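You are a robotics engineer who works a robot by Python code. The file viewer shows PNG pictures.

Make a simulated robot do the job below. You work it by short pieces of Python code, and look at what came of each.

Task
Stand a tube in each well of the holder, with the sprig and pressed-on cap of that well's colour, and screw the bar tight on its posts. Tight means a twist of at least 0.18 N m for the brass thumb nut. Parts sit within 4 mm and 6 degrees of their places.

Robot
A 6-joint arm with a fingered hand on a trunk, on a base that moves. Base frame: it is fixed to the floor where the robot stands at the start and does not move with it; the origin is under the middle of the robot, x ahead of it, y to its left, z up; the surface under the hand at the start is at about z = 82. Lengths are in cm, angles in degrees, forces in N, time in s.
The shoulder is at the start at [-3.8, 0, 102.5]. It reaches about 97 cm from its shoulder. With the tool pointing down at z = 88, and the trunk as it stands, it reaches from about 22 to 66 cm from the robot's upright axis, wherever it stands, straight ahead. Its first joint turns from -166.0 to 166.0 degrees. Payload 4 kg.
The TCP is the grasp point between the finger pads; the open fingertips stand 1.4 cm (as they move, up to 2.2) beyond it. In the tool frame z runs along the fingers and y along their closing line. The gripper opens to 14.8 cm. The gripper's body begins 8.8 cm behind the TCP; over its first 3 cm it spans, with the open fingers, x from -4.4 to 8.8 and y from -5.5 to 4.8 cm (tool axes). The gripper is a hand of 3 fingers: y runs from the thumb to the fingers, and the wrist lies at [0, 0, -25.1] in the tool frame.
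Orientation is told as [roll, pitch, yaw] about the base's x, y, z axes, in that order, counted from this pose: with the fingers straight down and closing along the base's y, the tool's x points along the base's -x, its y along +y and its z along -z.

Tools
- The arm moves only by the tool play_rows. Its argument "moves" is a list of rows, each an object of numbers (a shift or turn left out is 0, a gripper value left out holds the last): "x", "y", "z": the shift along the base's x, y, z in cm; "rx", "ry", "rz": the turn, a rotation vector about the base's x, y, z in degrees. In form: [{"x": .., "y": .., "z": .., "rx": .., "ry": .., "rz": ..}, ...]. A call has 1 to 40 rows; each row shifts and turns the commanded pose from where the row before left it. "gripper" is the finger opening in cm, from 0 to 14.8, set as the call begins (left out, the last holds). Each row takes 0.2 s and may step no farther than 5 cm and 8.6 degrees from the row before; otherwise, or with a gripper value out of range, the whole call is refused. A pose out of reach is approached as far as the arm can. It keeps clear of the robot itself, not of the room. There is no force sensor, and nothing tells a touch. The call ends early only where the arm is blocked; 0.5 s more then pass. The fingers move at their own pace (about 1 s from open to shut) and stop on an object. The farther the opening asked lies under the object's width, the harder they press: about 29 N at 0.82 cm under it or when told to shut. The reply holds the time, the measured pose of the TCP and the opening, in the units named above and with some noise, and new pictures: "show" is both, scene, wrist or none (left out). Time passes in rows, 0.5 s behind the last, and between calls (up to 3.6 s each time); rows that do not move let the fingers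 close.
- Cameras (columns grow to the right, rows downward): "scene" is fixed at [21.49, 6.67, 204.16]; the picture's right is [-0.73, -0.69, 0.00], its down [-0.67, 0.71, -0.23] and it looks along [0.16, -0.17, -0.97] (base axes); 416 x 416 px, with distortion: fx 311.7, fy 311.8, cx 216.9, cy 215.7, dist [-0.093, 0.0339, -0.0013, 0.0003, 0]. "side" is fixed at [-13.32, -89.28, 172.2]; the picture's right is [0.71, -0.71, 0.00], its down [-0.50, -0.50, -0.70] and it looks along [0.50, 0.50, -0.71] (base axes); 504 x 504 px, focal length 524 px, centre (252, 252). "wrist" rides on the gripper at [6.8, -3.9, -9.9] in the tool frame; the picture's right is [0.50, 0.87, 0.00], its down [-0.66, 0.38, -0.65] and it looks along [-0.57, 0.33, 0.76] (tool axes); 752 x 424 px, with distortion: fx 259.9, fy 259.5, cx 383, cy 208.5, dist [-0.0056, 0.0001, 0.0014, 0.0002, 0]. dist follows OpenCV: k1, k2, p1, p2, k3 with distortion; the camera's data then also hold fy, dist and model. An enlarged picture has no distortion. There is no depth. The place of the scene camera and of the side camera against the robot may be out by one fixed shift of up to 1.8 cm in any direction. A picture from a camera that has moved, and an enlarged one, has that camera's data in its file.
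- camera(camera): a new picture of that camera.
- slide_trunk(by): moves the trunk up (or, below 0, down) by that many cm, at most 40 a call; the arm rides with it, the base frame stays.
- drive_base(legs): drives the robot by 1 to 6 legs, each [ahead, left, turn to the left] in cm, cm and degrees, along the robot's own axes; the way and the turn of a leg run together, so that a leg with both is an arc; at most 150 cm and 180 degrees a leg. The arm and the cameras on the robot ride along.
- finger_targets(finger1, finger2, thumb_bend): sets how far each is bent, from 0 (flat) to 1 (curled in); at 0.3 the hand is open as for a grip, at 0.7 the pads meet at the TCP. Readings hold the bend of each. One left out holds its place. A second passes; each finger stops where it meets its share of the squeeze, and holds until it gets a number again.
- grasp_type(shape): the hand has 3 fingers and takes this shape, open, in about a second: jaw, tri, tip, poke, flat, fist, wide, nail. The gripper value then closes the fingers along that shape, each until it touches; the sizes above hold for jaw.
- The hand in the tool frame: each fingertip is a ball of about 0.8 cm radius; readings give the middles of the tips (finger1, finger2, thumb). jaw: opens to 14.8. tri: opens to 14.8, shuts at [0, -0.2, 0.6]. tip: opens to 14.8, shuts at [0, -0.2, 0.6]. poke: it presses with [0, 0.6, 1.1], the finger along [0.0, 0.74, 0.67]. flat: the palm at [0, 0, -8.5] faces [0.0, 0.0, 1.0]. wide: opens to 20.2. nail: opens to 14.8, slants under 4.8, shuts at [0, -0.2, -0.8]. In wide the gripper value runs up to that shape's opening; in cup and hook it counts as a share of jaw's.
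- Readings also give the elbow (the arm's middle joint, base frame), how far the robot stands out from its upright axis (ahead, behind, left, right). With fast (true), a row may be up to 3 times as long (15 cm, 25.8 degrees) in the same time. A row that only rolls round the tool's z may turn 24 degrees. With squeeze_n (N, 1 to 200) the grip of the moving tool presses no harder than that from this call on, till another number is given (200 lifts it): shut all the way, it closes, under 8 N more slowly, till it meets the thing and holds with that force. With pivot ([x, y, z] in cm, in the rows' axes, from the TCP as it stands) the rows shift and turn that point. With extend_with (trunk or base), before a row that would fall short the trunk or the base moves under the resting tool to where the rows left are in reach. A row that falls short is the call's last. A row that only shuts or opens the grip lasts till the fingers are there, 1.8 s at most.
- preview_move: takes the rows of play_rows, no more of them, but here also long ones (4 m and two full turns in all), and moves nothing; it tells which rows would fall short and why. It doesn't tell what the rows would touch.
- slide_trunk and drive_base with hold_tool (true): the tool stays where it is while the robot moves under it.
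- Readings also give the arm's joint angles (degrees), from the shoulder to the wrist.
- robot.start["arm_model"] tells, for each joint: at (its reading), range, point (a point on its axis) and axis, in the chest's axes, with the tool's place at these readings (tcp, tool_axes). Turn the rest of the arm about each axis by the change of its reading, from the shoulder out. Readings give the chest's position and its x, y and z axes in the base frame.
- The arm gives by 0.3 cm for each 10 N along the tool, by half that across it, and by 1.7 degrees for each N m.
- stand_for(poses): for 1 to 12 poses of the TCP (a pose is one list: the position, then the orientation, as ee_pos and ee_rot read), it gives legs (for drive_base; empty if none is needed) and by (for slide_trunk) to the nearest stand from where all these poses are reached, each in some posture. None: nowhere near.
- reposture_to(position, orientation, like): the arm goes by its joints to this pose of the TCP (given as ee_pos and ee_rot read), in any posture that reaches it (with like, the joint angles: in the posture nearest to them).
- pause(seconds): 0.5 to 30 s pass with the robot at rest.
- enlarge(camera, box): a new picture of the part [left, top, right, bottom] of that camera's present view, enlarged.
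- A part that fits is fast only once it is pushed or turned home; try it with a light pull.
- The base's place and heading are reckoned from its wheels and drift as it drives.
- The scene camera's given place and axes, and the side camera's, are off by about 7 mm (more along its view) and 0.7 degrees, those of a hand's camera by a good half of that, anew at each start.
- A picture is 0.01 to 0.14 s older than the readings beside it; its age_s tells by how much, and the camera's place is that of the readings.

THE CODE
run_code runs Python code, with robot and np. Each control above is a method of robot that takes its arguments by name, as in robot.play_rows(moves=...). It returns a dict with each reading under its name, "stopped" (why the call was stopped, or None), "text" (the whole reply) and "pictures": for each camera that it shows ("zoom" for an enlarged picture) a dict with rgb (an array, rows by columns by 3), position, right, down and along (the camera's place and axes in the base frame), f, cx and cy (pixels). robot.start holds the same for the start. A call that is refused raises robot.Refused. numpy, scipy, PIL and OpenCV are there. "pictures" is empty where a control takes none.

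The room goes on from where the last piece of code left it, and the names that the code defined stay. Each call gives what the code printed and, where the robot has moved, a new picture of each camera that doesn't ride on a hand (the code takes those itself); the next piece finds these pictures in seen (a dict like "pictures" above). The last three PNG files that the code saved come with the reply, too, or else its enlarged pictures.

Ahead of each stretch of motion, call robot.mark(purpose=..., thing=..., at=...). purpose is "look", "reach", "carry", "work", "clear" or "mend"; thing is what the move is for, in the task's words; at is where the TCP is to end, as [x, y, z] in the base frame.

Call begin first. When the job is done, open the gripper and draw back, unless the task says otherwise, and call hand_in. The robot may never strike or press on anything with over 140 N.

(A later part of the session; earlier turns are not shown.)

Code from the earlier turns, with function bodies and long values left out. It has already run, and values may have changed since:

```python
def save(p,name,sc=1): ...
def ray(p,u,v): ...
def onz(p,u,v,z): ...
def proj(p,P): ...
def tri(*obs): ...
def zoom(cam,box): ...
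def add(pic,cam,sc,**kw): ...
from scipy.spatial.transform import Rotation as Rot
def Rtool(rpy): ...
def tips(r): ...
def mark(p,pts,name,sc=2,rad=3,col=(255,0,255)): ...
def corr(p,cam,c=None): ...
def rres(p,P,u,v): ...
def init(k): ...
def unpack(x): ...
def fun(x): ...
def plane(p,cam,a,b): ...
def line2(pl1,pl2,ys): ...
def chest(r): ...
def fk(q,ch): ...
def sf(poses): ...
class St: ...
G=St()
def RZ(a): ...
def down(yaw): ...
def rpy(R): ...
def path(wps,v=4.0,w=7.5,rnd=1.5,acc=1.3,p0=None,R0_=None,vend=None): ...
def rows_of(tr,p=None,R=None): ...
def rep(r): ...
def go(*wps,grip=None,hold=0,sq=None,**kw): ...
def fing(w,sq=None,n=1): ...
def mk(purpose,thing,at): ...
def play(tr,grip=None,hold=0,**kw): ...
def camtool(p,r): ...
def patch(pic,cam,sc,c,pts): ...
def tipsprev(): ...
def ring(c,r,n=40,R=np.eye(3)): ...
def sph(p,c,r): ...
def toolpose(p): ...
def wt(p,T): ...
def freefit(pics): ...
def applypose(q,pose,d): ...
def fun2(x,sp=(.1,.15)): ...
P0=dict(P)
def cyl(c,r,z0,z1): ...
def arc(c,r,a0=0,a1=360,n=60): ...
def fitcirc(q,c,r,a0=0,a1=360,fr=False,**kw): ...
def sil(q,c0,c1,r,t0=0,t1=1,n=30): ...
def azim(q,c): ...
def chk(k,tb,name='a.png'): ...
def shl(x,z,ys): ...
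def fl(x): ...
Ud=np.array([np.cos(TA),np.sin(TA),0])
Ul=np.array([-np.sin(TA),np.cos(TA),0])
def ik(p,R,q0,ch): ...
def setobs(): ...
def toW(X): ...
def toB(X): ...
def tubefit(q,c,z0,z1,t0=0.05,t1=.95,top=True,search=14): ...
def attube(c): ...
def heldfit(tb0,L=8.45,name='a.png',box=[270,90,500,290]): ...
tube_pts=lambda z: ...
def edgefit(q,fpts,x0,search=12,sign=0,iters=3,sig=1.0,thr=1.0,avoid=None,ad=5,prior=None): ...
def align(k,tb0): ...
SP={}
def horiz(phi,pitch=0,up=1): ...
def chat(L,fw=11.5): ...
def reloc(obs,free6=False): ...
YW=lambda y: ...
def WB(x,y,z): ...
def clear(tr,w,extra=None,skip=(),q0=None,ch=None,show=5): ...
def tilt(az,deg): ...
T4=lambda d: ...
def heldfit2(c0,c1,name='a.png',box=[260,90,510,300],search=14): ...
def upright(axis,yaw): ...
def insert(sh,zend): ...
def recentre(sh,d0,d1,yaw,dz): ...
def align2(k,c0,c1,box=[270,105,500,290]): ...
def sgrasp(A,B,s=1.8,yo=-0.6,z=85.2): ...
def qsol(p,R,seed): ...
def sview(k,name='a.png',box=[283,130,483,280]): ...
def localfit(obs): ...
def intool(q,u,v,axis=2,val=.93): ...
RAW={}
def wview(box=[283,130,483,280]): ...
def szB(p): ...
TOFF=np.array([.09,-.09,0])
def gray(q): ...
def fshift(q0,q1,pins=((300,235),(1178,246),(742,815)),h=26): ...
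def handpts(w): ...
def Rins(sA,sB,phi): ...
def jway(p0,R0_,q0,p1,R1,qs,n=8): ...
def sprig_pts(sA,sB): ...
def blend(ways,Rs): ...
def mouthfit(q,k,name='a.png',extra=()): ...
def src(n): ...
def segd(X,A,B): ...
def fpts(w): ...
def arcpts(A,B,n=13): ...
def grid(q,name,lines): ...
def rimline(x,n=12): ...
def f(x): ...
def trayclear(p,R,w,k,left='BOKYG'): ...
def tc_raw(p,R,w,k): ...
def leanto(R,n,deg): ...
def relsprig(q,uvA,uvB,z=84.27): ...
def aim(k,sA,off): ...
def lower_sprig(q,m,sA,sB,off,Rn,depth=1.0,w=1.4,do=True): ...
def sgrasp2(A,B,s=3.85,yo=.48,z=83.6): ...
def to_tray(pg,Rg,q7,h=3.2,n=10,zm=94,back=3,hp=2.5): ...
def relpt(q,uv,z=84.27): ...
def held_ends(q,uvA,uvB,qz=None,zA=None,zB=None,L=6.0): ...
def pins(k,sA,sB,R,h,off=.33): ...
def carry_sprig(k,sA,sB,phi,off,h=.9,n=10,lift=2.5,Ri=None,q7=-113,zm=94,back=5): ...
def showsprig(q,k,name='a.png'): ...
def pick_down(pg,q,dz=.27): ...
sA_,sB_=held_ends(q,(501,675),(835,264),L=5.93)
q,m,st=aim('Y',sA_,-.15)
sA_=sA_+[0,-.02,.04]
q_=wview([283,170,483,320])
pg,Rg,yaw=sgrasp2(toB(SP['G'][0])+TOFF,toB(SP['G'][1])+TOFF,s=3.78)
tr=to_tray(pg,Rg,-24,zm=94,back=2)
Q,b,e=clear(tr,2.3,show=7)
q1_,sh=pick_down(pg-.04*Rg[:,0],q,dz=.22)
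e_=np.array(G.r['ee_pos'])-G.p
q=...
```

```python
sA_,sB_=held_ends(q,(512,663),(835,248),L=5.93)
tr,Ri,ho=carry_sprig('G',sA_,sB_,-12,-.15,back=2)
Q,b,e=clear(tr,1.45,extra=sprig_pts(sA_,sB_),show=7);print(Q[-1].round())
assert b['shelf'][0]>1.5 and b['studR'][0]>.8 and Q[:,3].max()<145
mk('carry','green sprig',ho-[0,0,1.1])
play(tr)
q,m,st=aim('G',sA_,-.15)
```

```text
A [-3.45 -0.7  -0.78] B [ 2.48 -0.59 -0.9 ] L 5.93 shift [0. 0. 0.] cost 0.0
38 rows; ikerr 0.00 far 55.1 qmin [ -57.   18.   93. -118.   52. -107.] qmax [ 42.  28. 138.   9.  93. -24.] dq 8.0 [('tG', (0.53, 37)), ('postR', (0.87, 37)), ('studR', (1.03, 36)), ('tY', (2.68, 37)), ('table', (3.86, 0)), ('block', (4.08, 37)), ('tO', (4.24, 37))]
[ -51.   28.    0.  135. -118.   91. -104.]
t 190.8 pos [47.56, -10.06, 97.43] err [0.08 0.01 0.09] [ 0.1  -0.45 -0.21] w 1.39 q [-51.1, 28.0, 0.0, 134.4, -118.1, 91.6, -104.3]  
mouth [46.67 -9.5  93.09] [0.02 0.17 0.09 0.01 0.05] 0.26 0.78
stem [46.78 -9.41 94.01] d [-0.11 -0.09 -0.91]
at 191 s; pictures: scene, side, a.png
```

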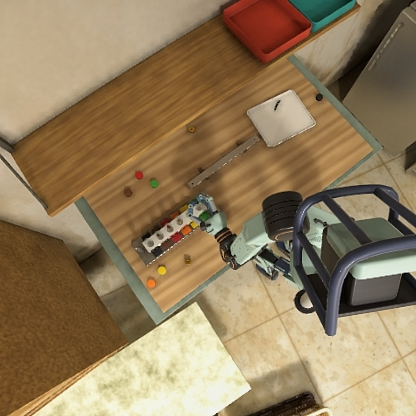

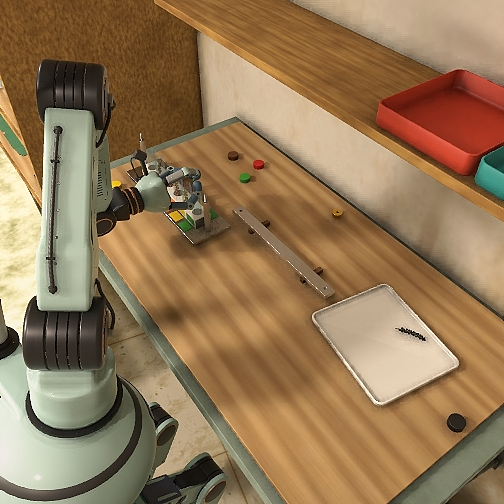

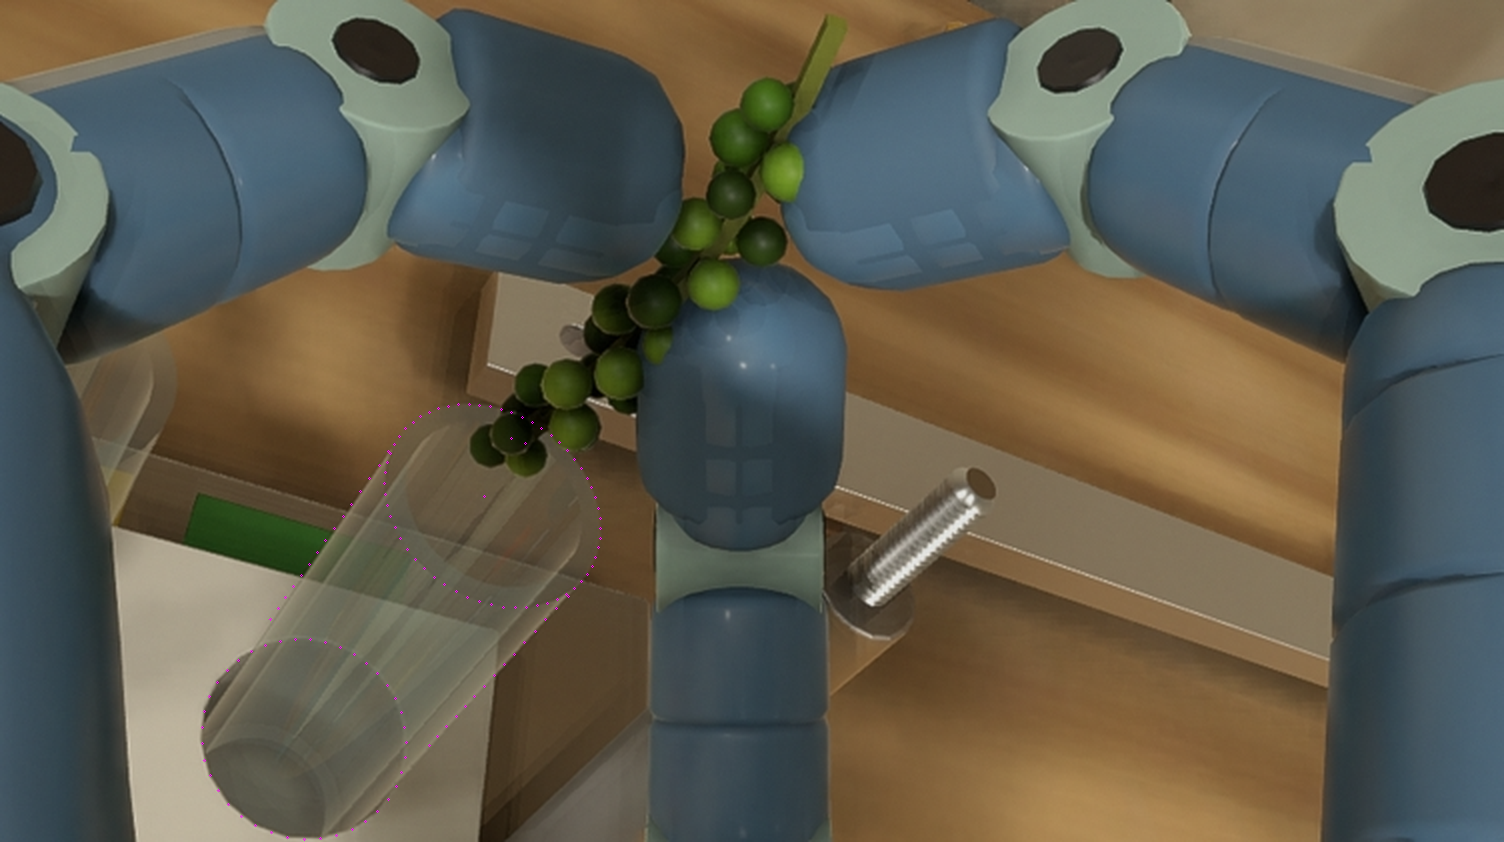

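```python
sA_=sA_+[0,-.02,-.05]
tr=lower_sprig(q,m,sA_,sB_,-.15,G.R,depth=.25)
q_=wview([283,170,483,320]);save(q_,'b.png',1)
mk('clear','green sprig',G.p)
fing(2.3)
q=wview([283,170,483,320]);save(q,'a.png',1)
# options for the black sprig
for s in(3.6,3.75,3.9):
    for w in(2.3,2.6):
        p,R,yaw=sgrasp(*SP['K'][:2],s=s,yo=-.6,z=83.55);print(s,w,round(yaw),tc_raw(p,R,w,'K'),ik(toB(p),G.Rw.T@R,[30,25,0,90,0,55,120],chest(G.r))[0].round())
for s in(1.9,2.2):
    for dy in(0,8,16,24):
        p,R,yaw=sgrasp2(*SP['K'][:2],s=s,z=83.55);print('flip',s,dy,tc_raw(p,RZ(-dy)@R,2.3,'K'))
for s in(3.8,):
    for dy in(0,8,16,24):
        p,R,yaw=sgrasp2(*SP['K'][:2],s=s,z=83.55);print('flip',s,dy,tc_raw(p,RZ(-dy)@R,2.3,'K'),tc_raw(p,RZ(dy)@R,2.3,'K'))
```

```text
3 rows; ikerr 0.00 far 34.8 qmin [ -51.   28.  135. -118.   92. -104.] qmax [ -51.   30.  135. -118.   92. -103.] dq 0.8 [('tG', (-0.01, 2)), ('postR', (0.68, 2)), ('studR', (1.1, 2)), ('tY', (2.09, 2))]
1 rows; ikerr 0.00 far 34.8 qmin [ -51.   30.  135. -118.   92. -103.] qmax [ -51.   30.  135. -118.   92. -103.] dq 0 [('tG', (-0.03, 0)), ('postR', (0.45, 0)), ('studR', (0.87, 0))]
t 191.7 pos [47.7, -10.25, 96.35] err [ 0.25 -0.07  0.18] [ 0.02 -0.38 -0.21] w 1.39 q [-50.5, 30.0, 0.0, 134.2, -118.6, 92.3, -102.7]  
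t 193.0 pos [47.68, -10.25, 96.36] err [ 0.23 -0.07  0.19] [ 0.11 -0.44 -0.01] w 2.33 q [-50.6, 29.9, 0.0, 134.2, -118.5, 92.2, -102.7]  
3.6 2.3 109 (np.float64(0.30656073471854584), [np.float64(0.08), np.float64(0.14), np.float64(-0.0)]) [ 34.  41.   0.  73.   7.  58. 124.]
3.6 2.6 109 (np.float64(0.21116048608697835), [np.float64(0.12), np.float64(0.24), np.float64(0.14)]) [ 34.  41.   0.  73.   7.  58. 124.]
3.75 2.3 110 (np.float64(0.4073222209579991), [np.float64(0.07), np.float64(0.19), np.float64(-0.0)]) [ 34.  40.   0.  73.   7.  58. 123.]
3.75 2.6 110 (np.float64(0.309051329125413), [np.float64(0.13), np.float64(0.3), np.float64(0.14)]) [ 34.  40.   0.  73.   7.  58. 123.]
3.9 2.3 111 (np.float64(0.5130963456769083), [np.float64(0.07), np.float64(0.25), np.float64(0.0)]) [ 34.  40.   0.  73.   7.  58. 122.]
3.9 2.6 111 (np.float64(0.4127928858385438), [np.float64(0.12), np.float64(0.36), np.float64(0.15)]) [ 34.  40.   0.  73.   7.  58. 122.]
flip 1.9 0 (np.float64(-0.724368941748802), [np.float64(0.21), np.float64(0.21), np.float64(0.12)])
flip 1.9 8 (np.float64(-0.666796848444858), [np.float64(0.41), np.float64(-0.02), np.float64(0.09)])
flip 1.9 16 (np.float64(-0.5554633414627108), [np.float64(0.59), np.float64(-0.26), np.float64(0.02)])
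flip 1.9 24 (np.float64(-0.3871939865763403), [np.float64(0.75), np.float64(-0.5), np.float64(-0.08)])
flip 2.2 0 (np.float64(-0.7112203989368705), [np.float64(0.21), np.float64(0.21), np.float64(0.12)])
flip 2.2 8 (np.float64(-0.6244804092262517), [np.float64(0.41), np.float64(-0.01), np.float64(0.09)])
flip 2.2 16 (np.float64(-0.5219466961528583), [np.float64(0.59), np.float64(-0.26), np.float64(0.02)])
flip 2.2 24 (np.float64(-0.35002826054363967), [np.float64(0.75), np.float64(-0.5), np.float64(-0.08)])
flip 3.8 0 (np.float64(-0.5126193480103887), [np.float64(0.23), np.float64(0.21), np.float64(0.11)]) (np.float64(-0.5126193480103887), [np.float64(0.23), np.float64(0.21), np.float64(0.11)])
flip 3.8 8 (np.float64(-0.44562241105746636), [np.float64(0.41), np.float64(-0.01), np.float64(0.09)]) (np.float64(-0.5543378958865034), [np.float64(0.04), np.float64(0.41), np.float64(0.09)])
flip 3.8 16 (np.float64(-0.2726669820041582), [np.float64(0.59), np.float64(-0.25), np.float64(0.03)]) (np.float64(-0.5728434085539218), [np.float64(-0.15), np.float64(0.6), np.float64(0.03)])
flip 3.8 24 (np.float64(0.03181372949122996), [np.float64(0.75), np.float64(-0.51), np.float64(-0.08)]) (np.float64(-0.5739791863588894), [np.float64(-0.33), np.float64(0.75), np.float64(-0.08)])
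at 193 s; pictures: scene, side, b.png, a.png
```

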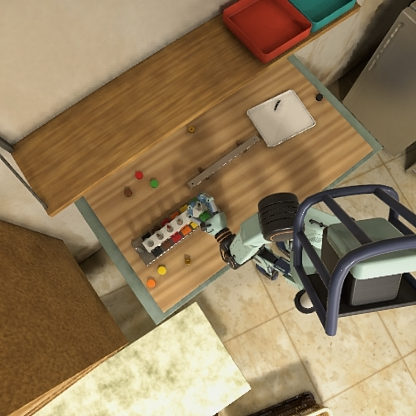

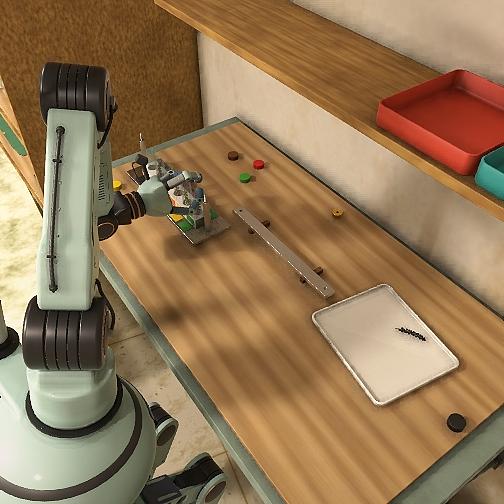

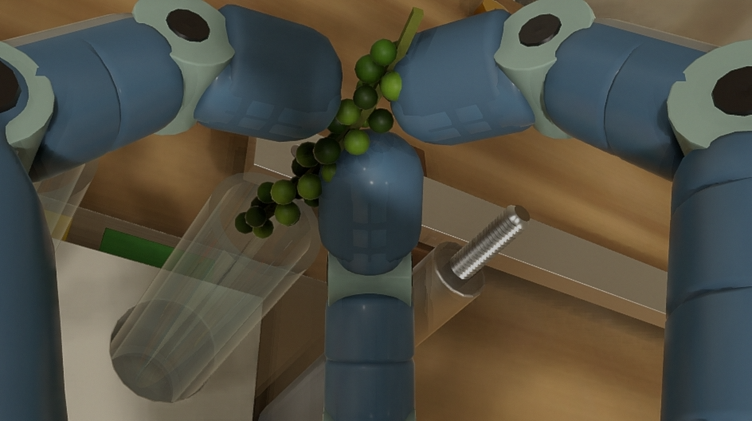

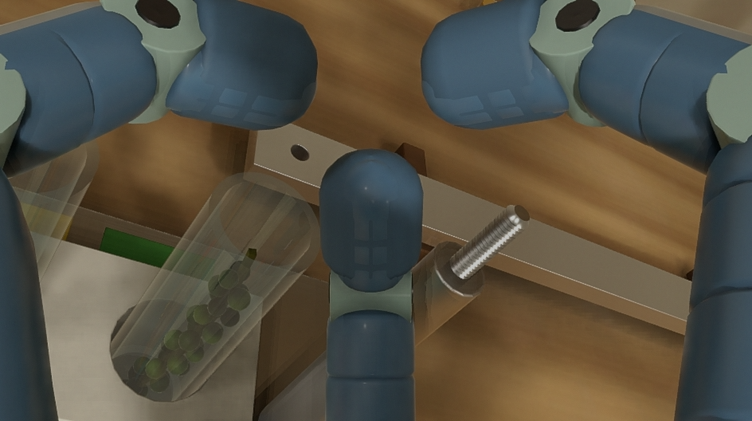

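```python
pg,Rg,yaw=sgrasp(toB(SP['K'][0])+TOFF,toB(SP['K'][1])+TOFF,s=3.7,yo=-.6,z=83.6)
def to_tray2(pg,Rg,q7,h=3.2,n=16,zm=96,back=5,hp=2.5):
    p0=G.p+[0,0,4.5]-1.0*G.R[:,2];pre=pg+[0,0,h+hp]-2.5*Ud+1.5*Ul
    mid,qa,qb=jway(p0,G.R,G.r['joint angles'],pre,Rg,[28,25,0,85,0,60,q7],n)
    over=np.r_[toB(P0['pRt'])[:2],103.5]-2*Ud-5*Ul
    mid=blend([p0+[0,0,1.5],over,np.r_[(pre[:2]+over[:2])/2-back*Ud[:2],zm],pre],[m[1] for m in mid])
    return path([(G.p+[0,0,1.5],None,2),(p0,None)]+mid+[(pre,Rg),(pg+[0,0,h],None,2)],rnd=1.2,w=8.4,v=4.5)
tr=to_tray2(pg,Rg,123);Q,b,e=clear(tr,2.65,show=8)
print(np.round(Q[::8]))
pv=robot.preview_move(moves=rows_of(tr)[:40]);print(pv['text'][:100])
```

```text
50 rows; ikerr 0.00 far 62.9 qmin [ -55.   17.   71. -118.   61. -107.] qmax [ 34.  38. 136.   7.  93. 123.] dq 6.0 [('postR', (0.43, 0)), ('tG', (0.44, 0)), ('shelf', (0.77, 39)), ('studR', (0.85, 0)), ('tY', (3.04, 0)), ('tray', (3.14, 49)), ('table', (3.45, 49)), ('block', (3.52, 0))]
[[ -51.   28.    0.  135. -118.   92. -104.]
 [ -55.   18.    0.  133. -101.   91.  -98.]
 [ -53.   17.    0.  127.  -84.   93.  -77.]
 [ -46.   18.    0.  121.  -72.   93.  -54.]
 [ -37.   19.    0.  115.  -62.   92.  -31.]
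 [ -26.   19.    0.  111.  -54.   89.   -9.]
 [ -16.   19.    0.  106.  -46.   85.   12.]
 [  -5.   20.    0.  100.  -37.   81.   31.]
 [   6.   23.    0.   93.  -28.   79.   50.]
 [  15.   26.    0.   86.  -19.   75.   70.]
 [  23.   29.    0.   82.   -9.   71.   90.]
 [  31.   31.    0.   79.    1.   65.  111.]
 [  34.   37.    0.   73.    7.   61.  123.]]
every row is in reach
fingertips at the last pose, as now bent (base frame): [[50.4, -56.8, 92.1], [
at 193 s; pictures: scene, side
```

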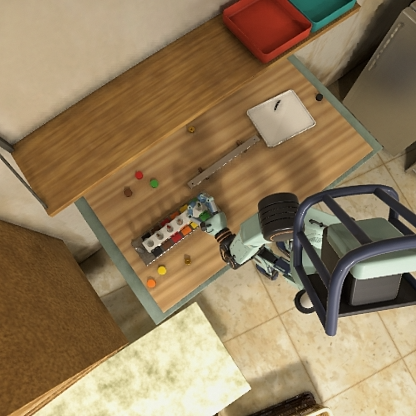

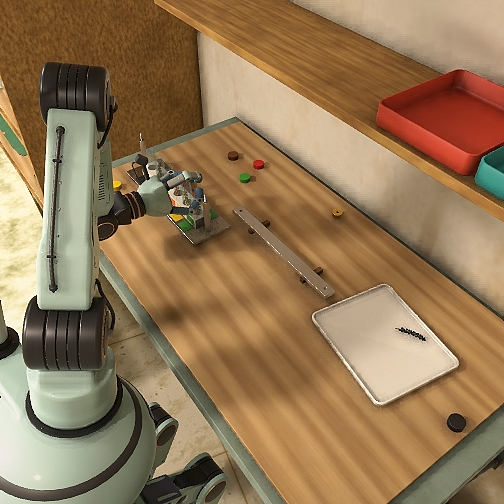

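```python
def to_tray2(pg,Rg,q7,h=3.2,n=16,zm=94,back=6,hp=1.5,w=11.):
    p0=G.p+[0,0,4.5]-1.0*G.R[:,2];pre=pg+[0,0,h+hp]-3.5*Ud+1.5*Ul
    mid,qa,qb=jway(p0,G.R,G.r['joint angles'],pre,Rg,[28,25,0,85,0,60,q7],n)
    over=np.r_[toB(P0['pRt'])[:2],103.5]-2*Ud-5*Ul
    mid=blend([p0+[0,0,1.5],over,np.r_[(pre[:2]+over[:2])/2-back*Ud[:2],zm],pre],[m[1] for m in mid])
    return path([(G.p+[0,0,1.5],None,2),(p0,None)]+mid+[(pre,Rg),(pg+[0,0,h],None,2)],rnd=1.2,w=w,v=4.5)
tr=to_tray2(pg,Rg,123,w=11.3);Q,b,e=clear(tr,2.65,show=8)
assert len(tr)<=40 and b['shelf'][0]>1.8
mk('reach','black sprig',pg)
play(tr,grip=2.65,fast=True)
q=wview([263,130,503,310]);showsprig(q,'K')
```

```text
39 rows; ikerr 0.00 far 62.9 qmin [ -55.   17.   71. -118.   59. -106.] qmax [ 34.  38. 136.   7.  93. 123.] dq 8.2 [('postR', (0.43, 0)), ('tG', (0.44, 0)), ('studR', (0.85, 0)), ('shelf', (2.14, 30)), ('tY', (3.03, 0)), ('tray', (3.14, 38)), ('table', (3.45, 38)), ('block', (3.51, 0))]
t 201.2 pos [54.2, -65.67, 86.66] err [ 0.22  0.04 -0.14] [-0.23  0.34  0.09] w 2.53 q [33.9, 38.7, 0.0, 70.5, 6.4, 62.1, 123.6]
at 201 s; pictures: scene, side, a.png
```

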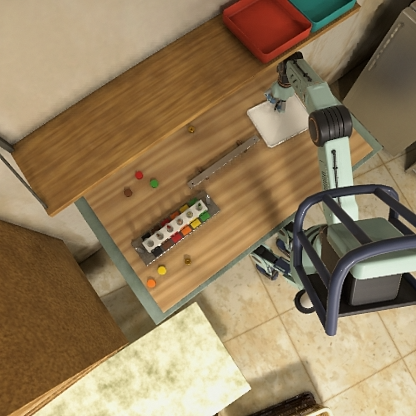

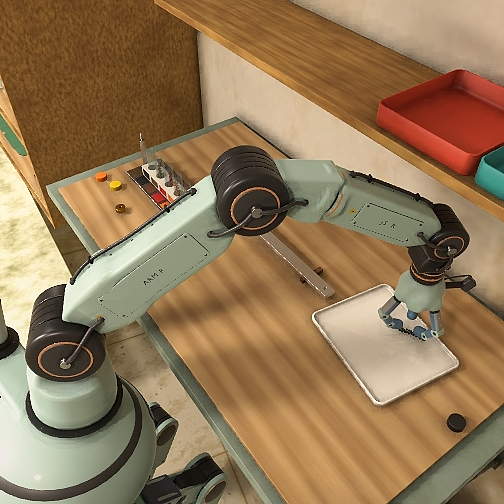

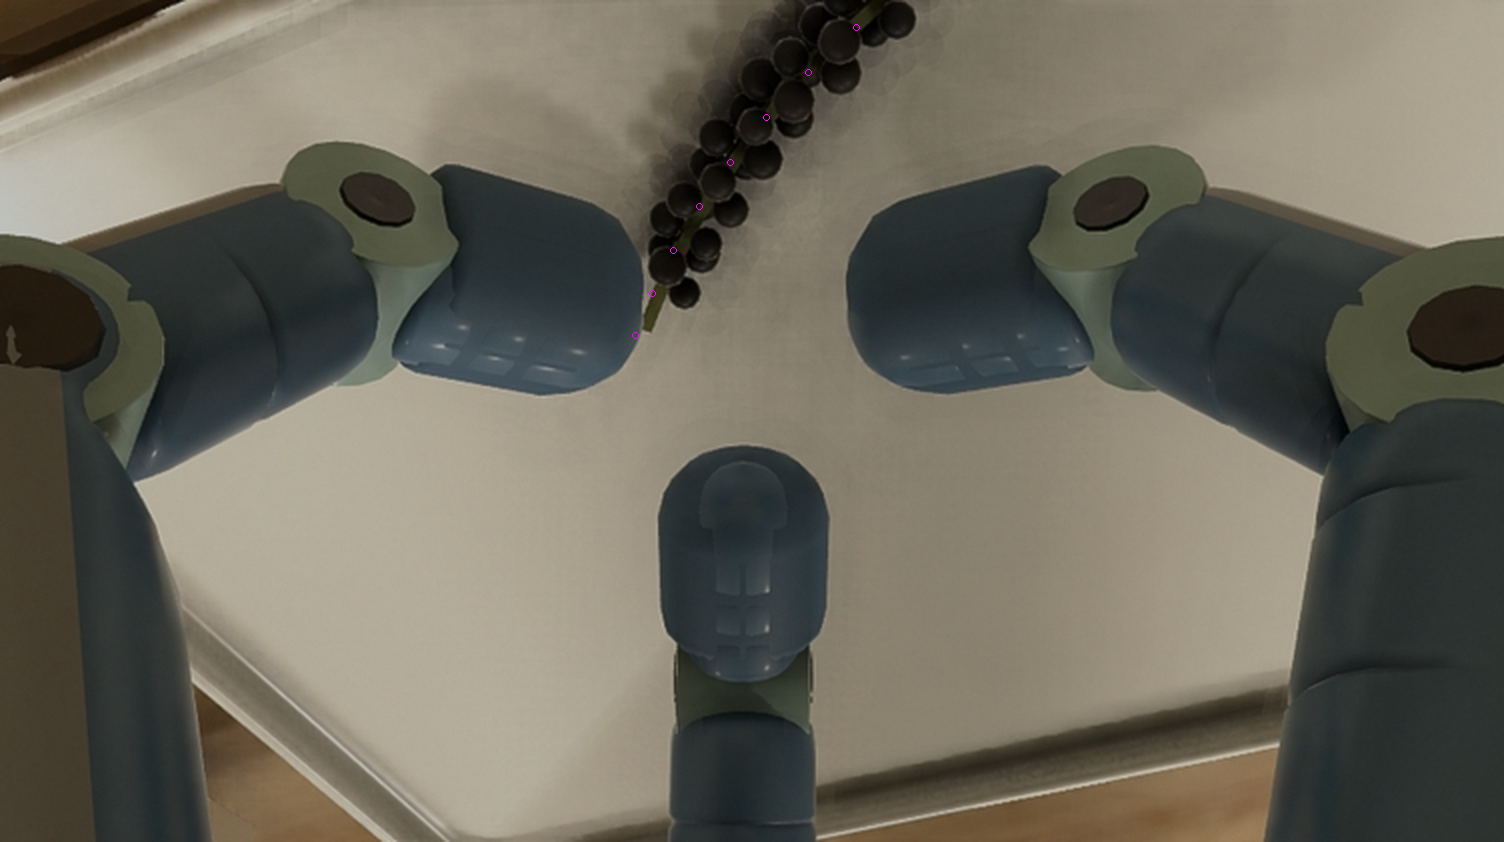

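```python
q1_,sh=pick_down(pg+.05*Rg[:,1],q,dz=.25)
e_=np.array(G.r['ee_pos'])-G.p
if any(abs(s_[0])+abs(s_[1])>0 for s_ in sh) or e_[2]>.1:
    fing(0,sq=5)
    mk('carry','black sprig',toB(P0['wK'])+[0,0,9])
    play([(G.p+[0,0,.8*i]-.1*i*Ud,G.R) for i in range(1,5)])
    print(G.r['fingertips'])
    q=wview([283,90,483,280]);save(q,'a.png',2)
    qz=corr(zoom('side',[380,295,445,360]),'side');save(qz,'b.png',2)
```

```text
t 202.4 pos [54.1, -65.75, 83.62] err [ 0.16 -0.02  0.27] [-0.29  0.21  0.19] w 2.59 q [33.6, 40.8, 0.0, 72.1, 6.6, 58.2, 123.4]  
finger shift [(0, 1, 0.74), (0, 0, 0.96), (0, 0, 0.96)]
t 203.1 pos [54.08, -65.75, 83.6] err [ 0.14 -0.02  0.25] [-0.38  0.18  0.19] w 1.85 q [33.6, 40.8, 0.0, 72.2, 6.6, 58.1, 123.4]  
t 204.4 pos [53.8, -65.62, 86.7] err [0.26 0.04 0.15] [-0.29  0.21  0.19] w 1.49 q [34.2, 38.0, 0.0, 72.2, 6.5, 60.9, 123.1]  
[[0.93, 0.69, -1.03], [-1.02, 0.67, -0.97], [0.0, -1.72, -0.89]]
at 204 s; pictures: scene, side, c.png, a.png, b.png
```

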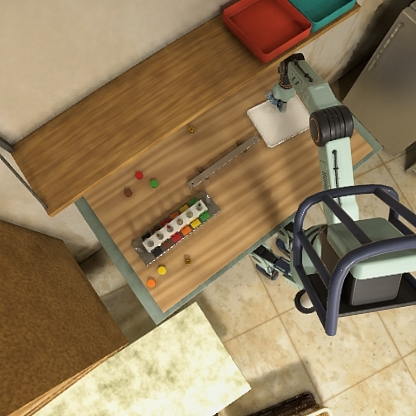

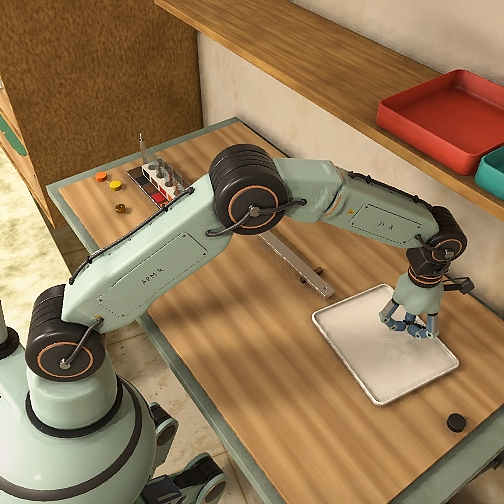

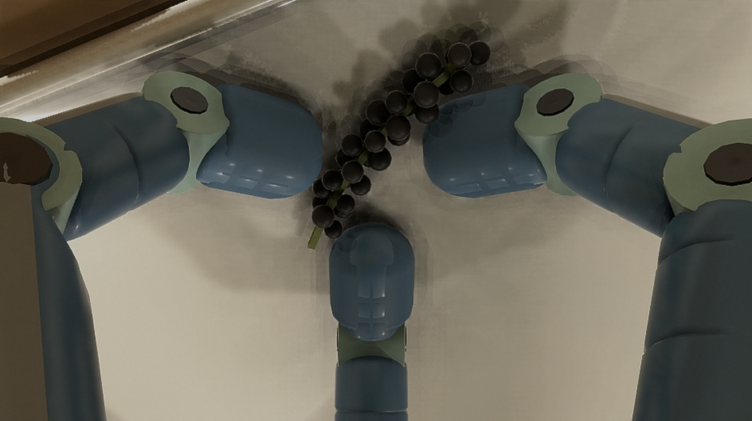

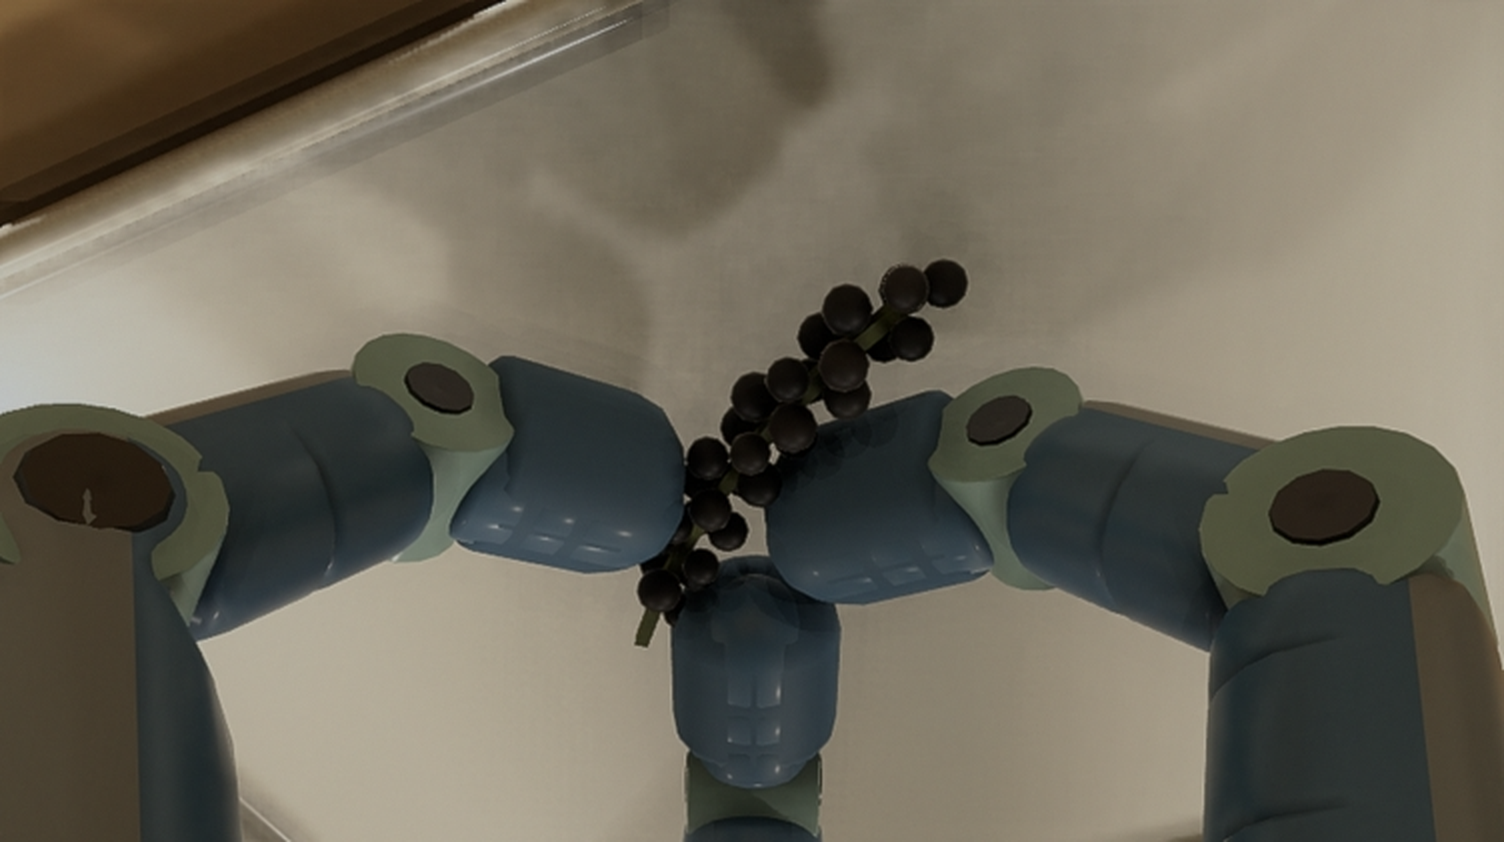

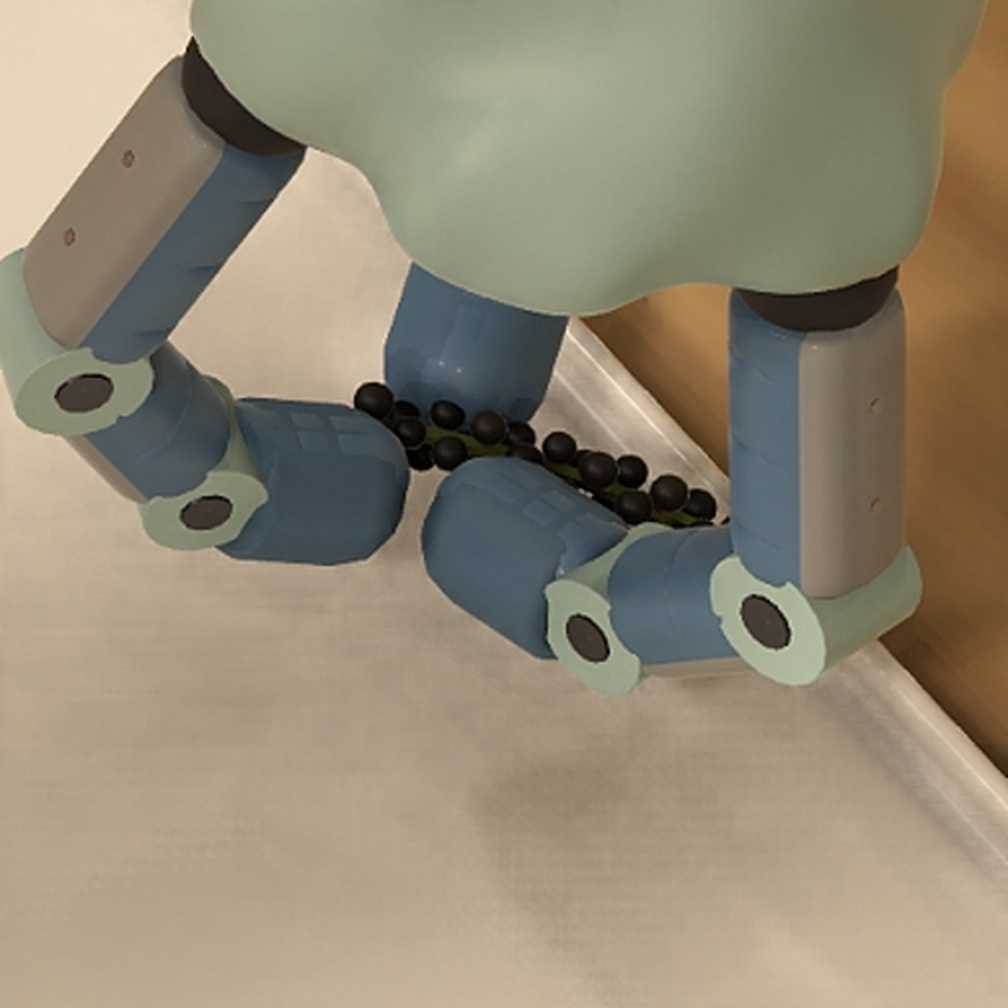

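```python
sA_,sB_=held_ends(q,(925,290),(641,645),L=5.93)
tr,Ri,ho=carry_sprig('K',sA_,sB_,-6,.18,back=6,q7=60,lift=1.5,zm=93.5)
Q,b,e=clear(tr,1.45,extra=np.vstack([sprig_pts(sA_,sB_),[[8,-2,-10.5,1.2],[6,0,-12,2.8]]]),show=9);print(Q[-1].round())
tr2=[(ho-[0,0,1.15],Ri)];clear(tr2,2.3,q0=Q[-1],show=6)
pv=robot.preview_move(moves=rows_of(tr)[:40]);print(pv['text'][:60])
```

```text
A [ 3.85 -0.3  -1.1 ] B [-2.07 -0.27 -0.71] L 5.93 shift [0. 0. 0.] cost 0.0
35 rows; ikerr 0.00 far 61.7 qmin [ -65.   13.   75. -116.   59.   55.] qmax [ 34.  47. 110.   7.  97. 123.] dq 7.2 [('postL', (0.34, 34)), ('studL', (0.61, 34)), ('tK', (0.89, 34)), ('studR', (1.95, 16)), ('shelf', (2.82, 4)), ('tray', (3.18, 0)), ('tB', (3.45, 34)), ('table', (3.63, 0)), ('postR', (3.72, 16))]
[ -62.   47.    0.   95. -116.   88.   56.]
1 rows; ikerr 0.00 far 54.6 qmin [ -62.   48.   94. -116.   89.   57.] qmax [ -62.   48.   94. -116.   89.   57.] dq 0 [('postL', (-0.02, 0)), ('studL', (0.4, 0)), ('tK', (0.41, 0)), ('tB', (2.43, 0)), ('block', (2.78, 0)), ('tR', (3.5, 0))]
every row is in reach
fingertips at the last pose, as now be
at 204 s; pictures: scene, side
```

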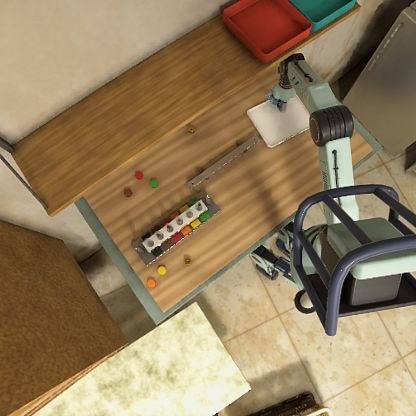

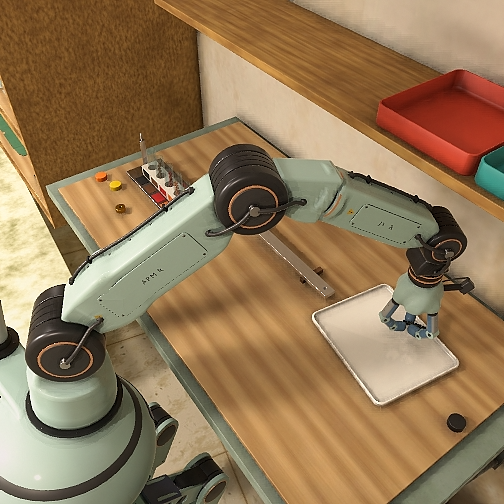

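```python
for phi in(-20,-12,-6,0,8,16):
    for roll in(-6,0,6):
        R_=Rins(sA_,sB_,phi);R_=Rot.from_rotvec(R_[:,2]*np.radians(roll)).as_matrix()@R_
        p_=pins('K',sA_,sB_,R_,-.25,.18)-[.1,.2,0];Q_,b_,e_=clear([(p_,R_)],2.3,q0=Q[-1],show=0)
        print(phi,roll,Q_[0].round(),{k:b_[k][0] for k in('postL','studL','tK','tB','table')})
```

```text
-20 -6 [ -63.   55.    0.   79. -104.   95.   42.] {'postL': -0.24, 'studL': 0.18, 'tK': 0.2, 'tB': 2.93, 'table': 4.07}
-20 0 [ -63.   54.    0.   80. -104.   95.   48.] {'postL': -0.28, 'studL': 0.14, 'tK': 0.25, 'tB': 2.54, 'table': 3.65}
-20 6 [ -63.   54.    0.   81. -104.   95.   55.] {'postL': -0.3, 'studL': 0.12, 'tK': 0.29, 'tB': 2.12, 'table': 3.27}
-12 -6 [ -63.   51.    0.   88. -110.   91.   47.] {'postL': 0.03, 'studL': 0.45, 'tK': 0.2, 'tB': 2.87, 'table': 4.07}
-12 0 [ -63.   50.    0.   89. -111.   91.   53.] {'postL': 0.02, 'studL': 0.44, 'tK': 0.25, 'tB': 2.47, 'table': 3.65}
-12 6 [ -63.   50.    0.   90. -111.   91.   60.] {'postL': 0.04, 'studL': 0.46, 'tK': 0.29, 'tB': 2.02, 'table': 3.27}
-6 -6 [ -62.   48.    0.   94. -116.   89.   51.] {'postL': 0.17, 'studL': 0.59, 'tK': 0.2, 'tB': 2.86, 'table': 4.07}
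-6 0 [ -62.   48.    0.   95. -116.   89.   57.] {'postL': 0.2, 'studL': 0.62, 'tK': 0.25, 'tB': 2.43, 'table': 3.65}
-6 6 [ -62.   47.    0.   96. -116.   89.   64.] {'postL': 0.25, 'studL': 0.67, 'tK': 0.29, 'tB': 1.94, 'table': 3.27}
0 -6 [ -61.   46.    0.   99. -122.   86.   54.] {'postL': 0.32, 'studL': 0.74, 'tK': 0.2, 'tB': 2.85, 'table': 4.07}
0 0 [ -61.   45.    0.  100. -122.   87.   61.] {'postL': 0.35, 'studL': 0.77, 'tK': 0.25, 'tB': 2.4, 'table': 3.65}
0 6 [ -61.   45.    0.  101. -122.   87.   67.] {'postL': 0.4, 'studL': 0.82, 'tK': 0.29, 'tB': 1.88, 'table': 3.27}
8 -6 [ -59.   43.    0.  106. -131.   84.   59.] {'postL': 0.58, 'studL': 1.0, 'tK': 0.2, 'tB': 2.83, 'table': 4.07}
8 0 [ -59.   43.    0.  106. -131.   84.   65.] {'postL': 0.61, 'studL': 1.03, 'tK': 0.25, 'tB': 2.33, 'table': 3.65}
8 6 [ -58.   42.    0.  107. -132.   84.   72.] {'postL': 0.66, 'studL': 1.08, 'tK': 0.28, 'tB': 1.83, 'table': 3.27}
16 -6 [ -56.   41.    0.  111. -141.   82.   63.] {'postL': 0.89, 'studL': 1.31, 'tK': 0.2, 'tB': 2.74, 'table': 4.07}
16 0 [ -56.   40.    0.  112. -142.   82.   70.] {'postL': 0.92, 'studL': 1.34, 'tK': 0.25, 'tB': 2.23, 'table': 3.65}
16 6 [ -55.   40.    0.  112. -142.   82.   76.] {'postL': 0.96, 'studL': 1.38, 'tK': 0.28, 'tB': 1.73, 'table': 3.27}
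at 204 s; pictures: none, as the robot has not moved
```

```python
Ri=Rins(sA_,sB_,8);ho=pins('K',sA_,sB_,Ri,.9,.18)-[.05,.05,0];pre=ho+[0,0,4]-1.5*Ri[:,2]-2*Ul
p0=G.p+[0,0,1.5]-2.5*Ud+1.5*Ul
mid,qa,qb=jway(p0,G.R,G.r['joint angles'],pre,Ri,[-59,43,0,106,-131,84,65],12)
over=np.r_[toB(P0['pRt'])[:2],103.5]-4*Ud-4*Ul
mid=blend([p0,np.r_[(p0[:2]+over[:2])/2-6*Ud[:2],94],over,pre+[0,0,1.5]],[m_[1] for m_ in mid])
tr=path([(p0,None)]+mid+[(pre,Ri),(ho+[0,0,1.2],None,2),(ho,None,1)],rnd=1.2,w=8.3,v=4.5)
Q,b,e=clear(tr,1.45,extra=np.vstack([sprig_pts(sA_,sB_),[[8,-2,-10.5,1.2],[6,0,-12,2.8]]]),show=9)
assert len(tr)<=40 and b['shelf'][0]>1.8 and b['studR'][0]>2 and b['postL'][0]>.5
mk('carry','black sprig',ho-[0,0,1.1])
play(tr)
q=wview([263,30,503,250]);a,B=toolpose(RAW[id(q)])
wc=toB(P0['wK'])+[.08,.2,0]
mark(q,np.vstack([arc([wc[0],wc[1],93.05],1.22,n=40)[0],[a+B@sA_,a+B@sB_],[toB(P0['pLt'])+[.08,.2,0],toB(P0['pLs'])+[.08,.2,0]]]),'a.png',rad=2)
qz=corr(zoom('side',[120,120,190,190]),'side');save(qz,'b.png',2)
```

```text
36 rows; ikerr 0.00 far 61.7 qmin [ -64.   13.   75. -131.   59.   63.] qmax [ 34.  41. 113.   7.  95. 123.] dq 8.6 [('tK', (0.89, 35)), ('postL', (0.9, 35)), ('studL', (1.05, 35)), ('studR', (2.24, 16)), ('shelf', (2.7, 4)), ('tray', (3.18, 0)), ('tB', (3.35, 35)), ('table', (3.64, 0)), ('postR', (3.74, 16))]
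t 212.0 pos [51.28, 13.6, 97.79] err [ 0.17 -0.1  -0.02] [ 0.17 -0.09  0.2 ] w 0.01 q [-58.7, 41.5, 0.0, 106.0, -131.2, 83.1, 64.2]
at 212 s; pictures: scene, side, a.png, b.png
```

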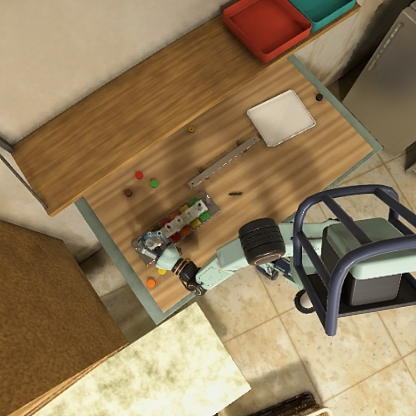

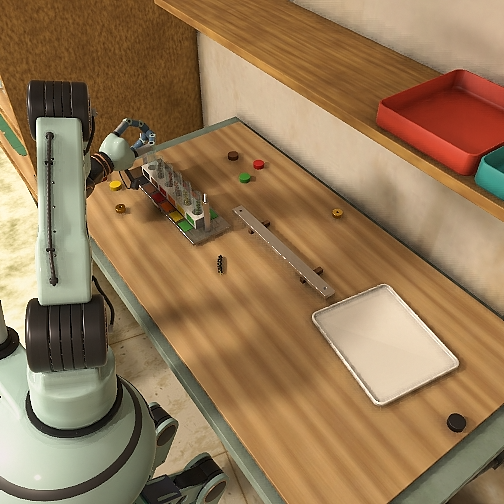

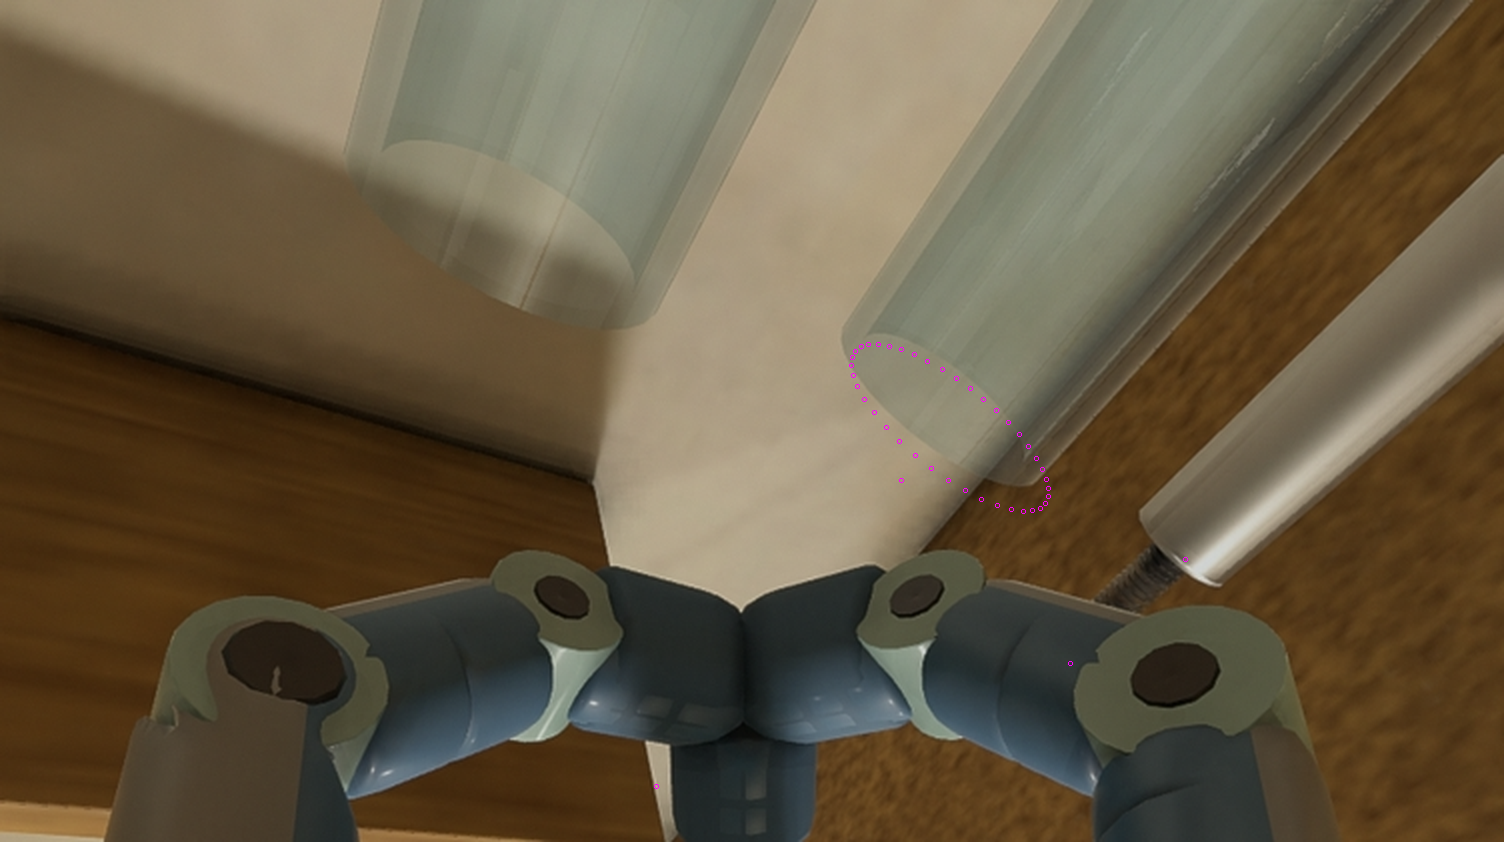

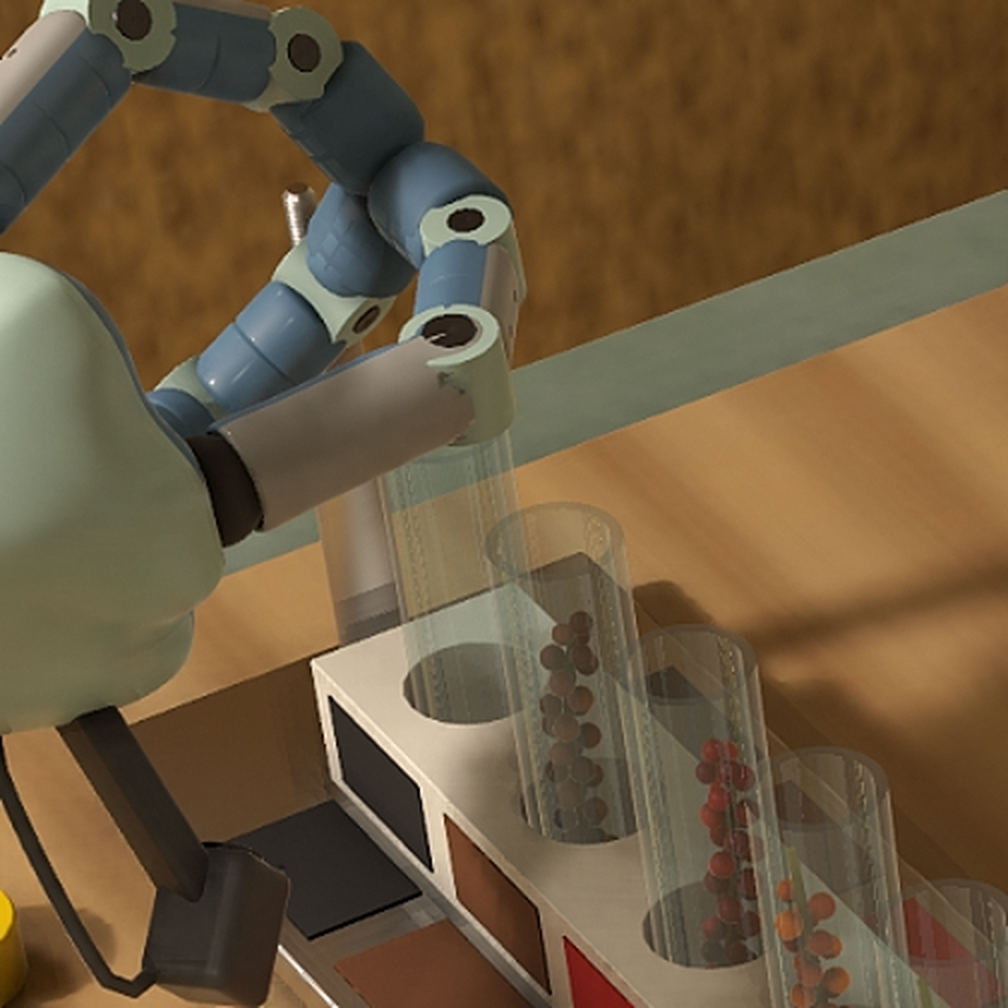

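```python
qs=corr(zoom('side',[190,235,250,295]),'side');qc=corr(zoom('scene',[210,170,260,220]),'scene')
save(qs,'a.png',2);save(qc,'b.png',2)
```

```text
at 212 s; pictures: a.png, b.png
```

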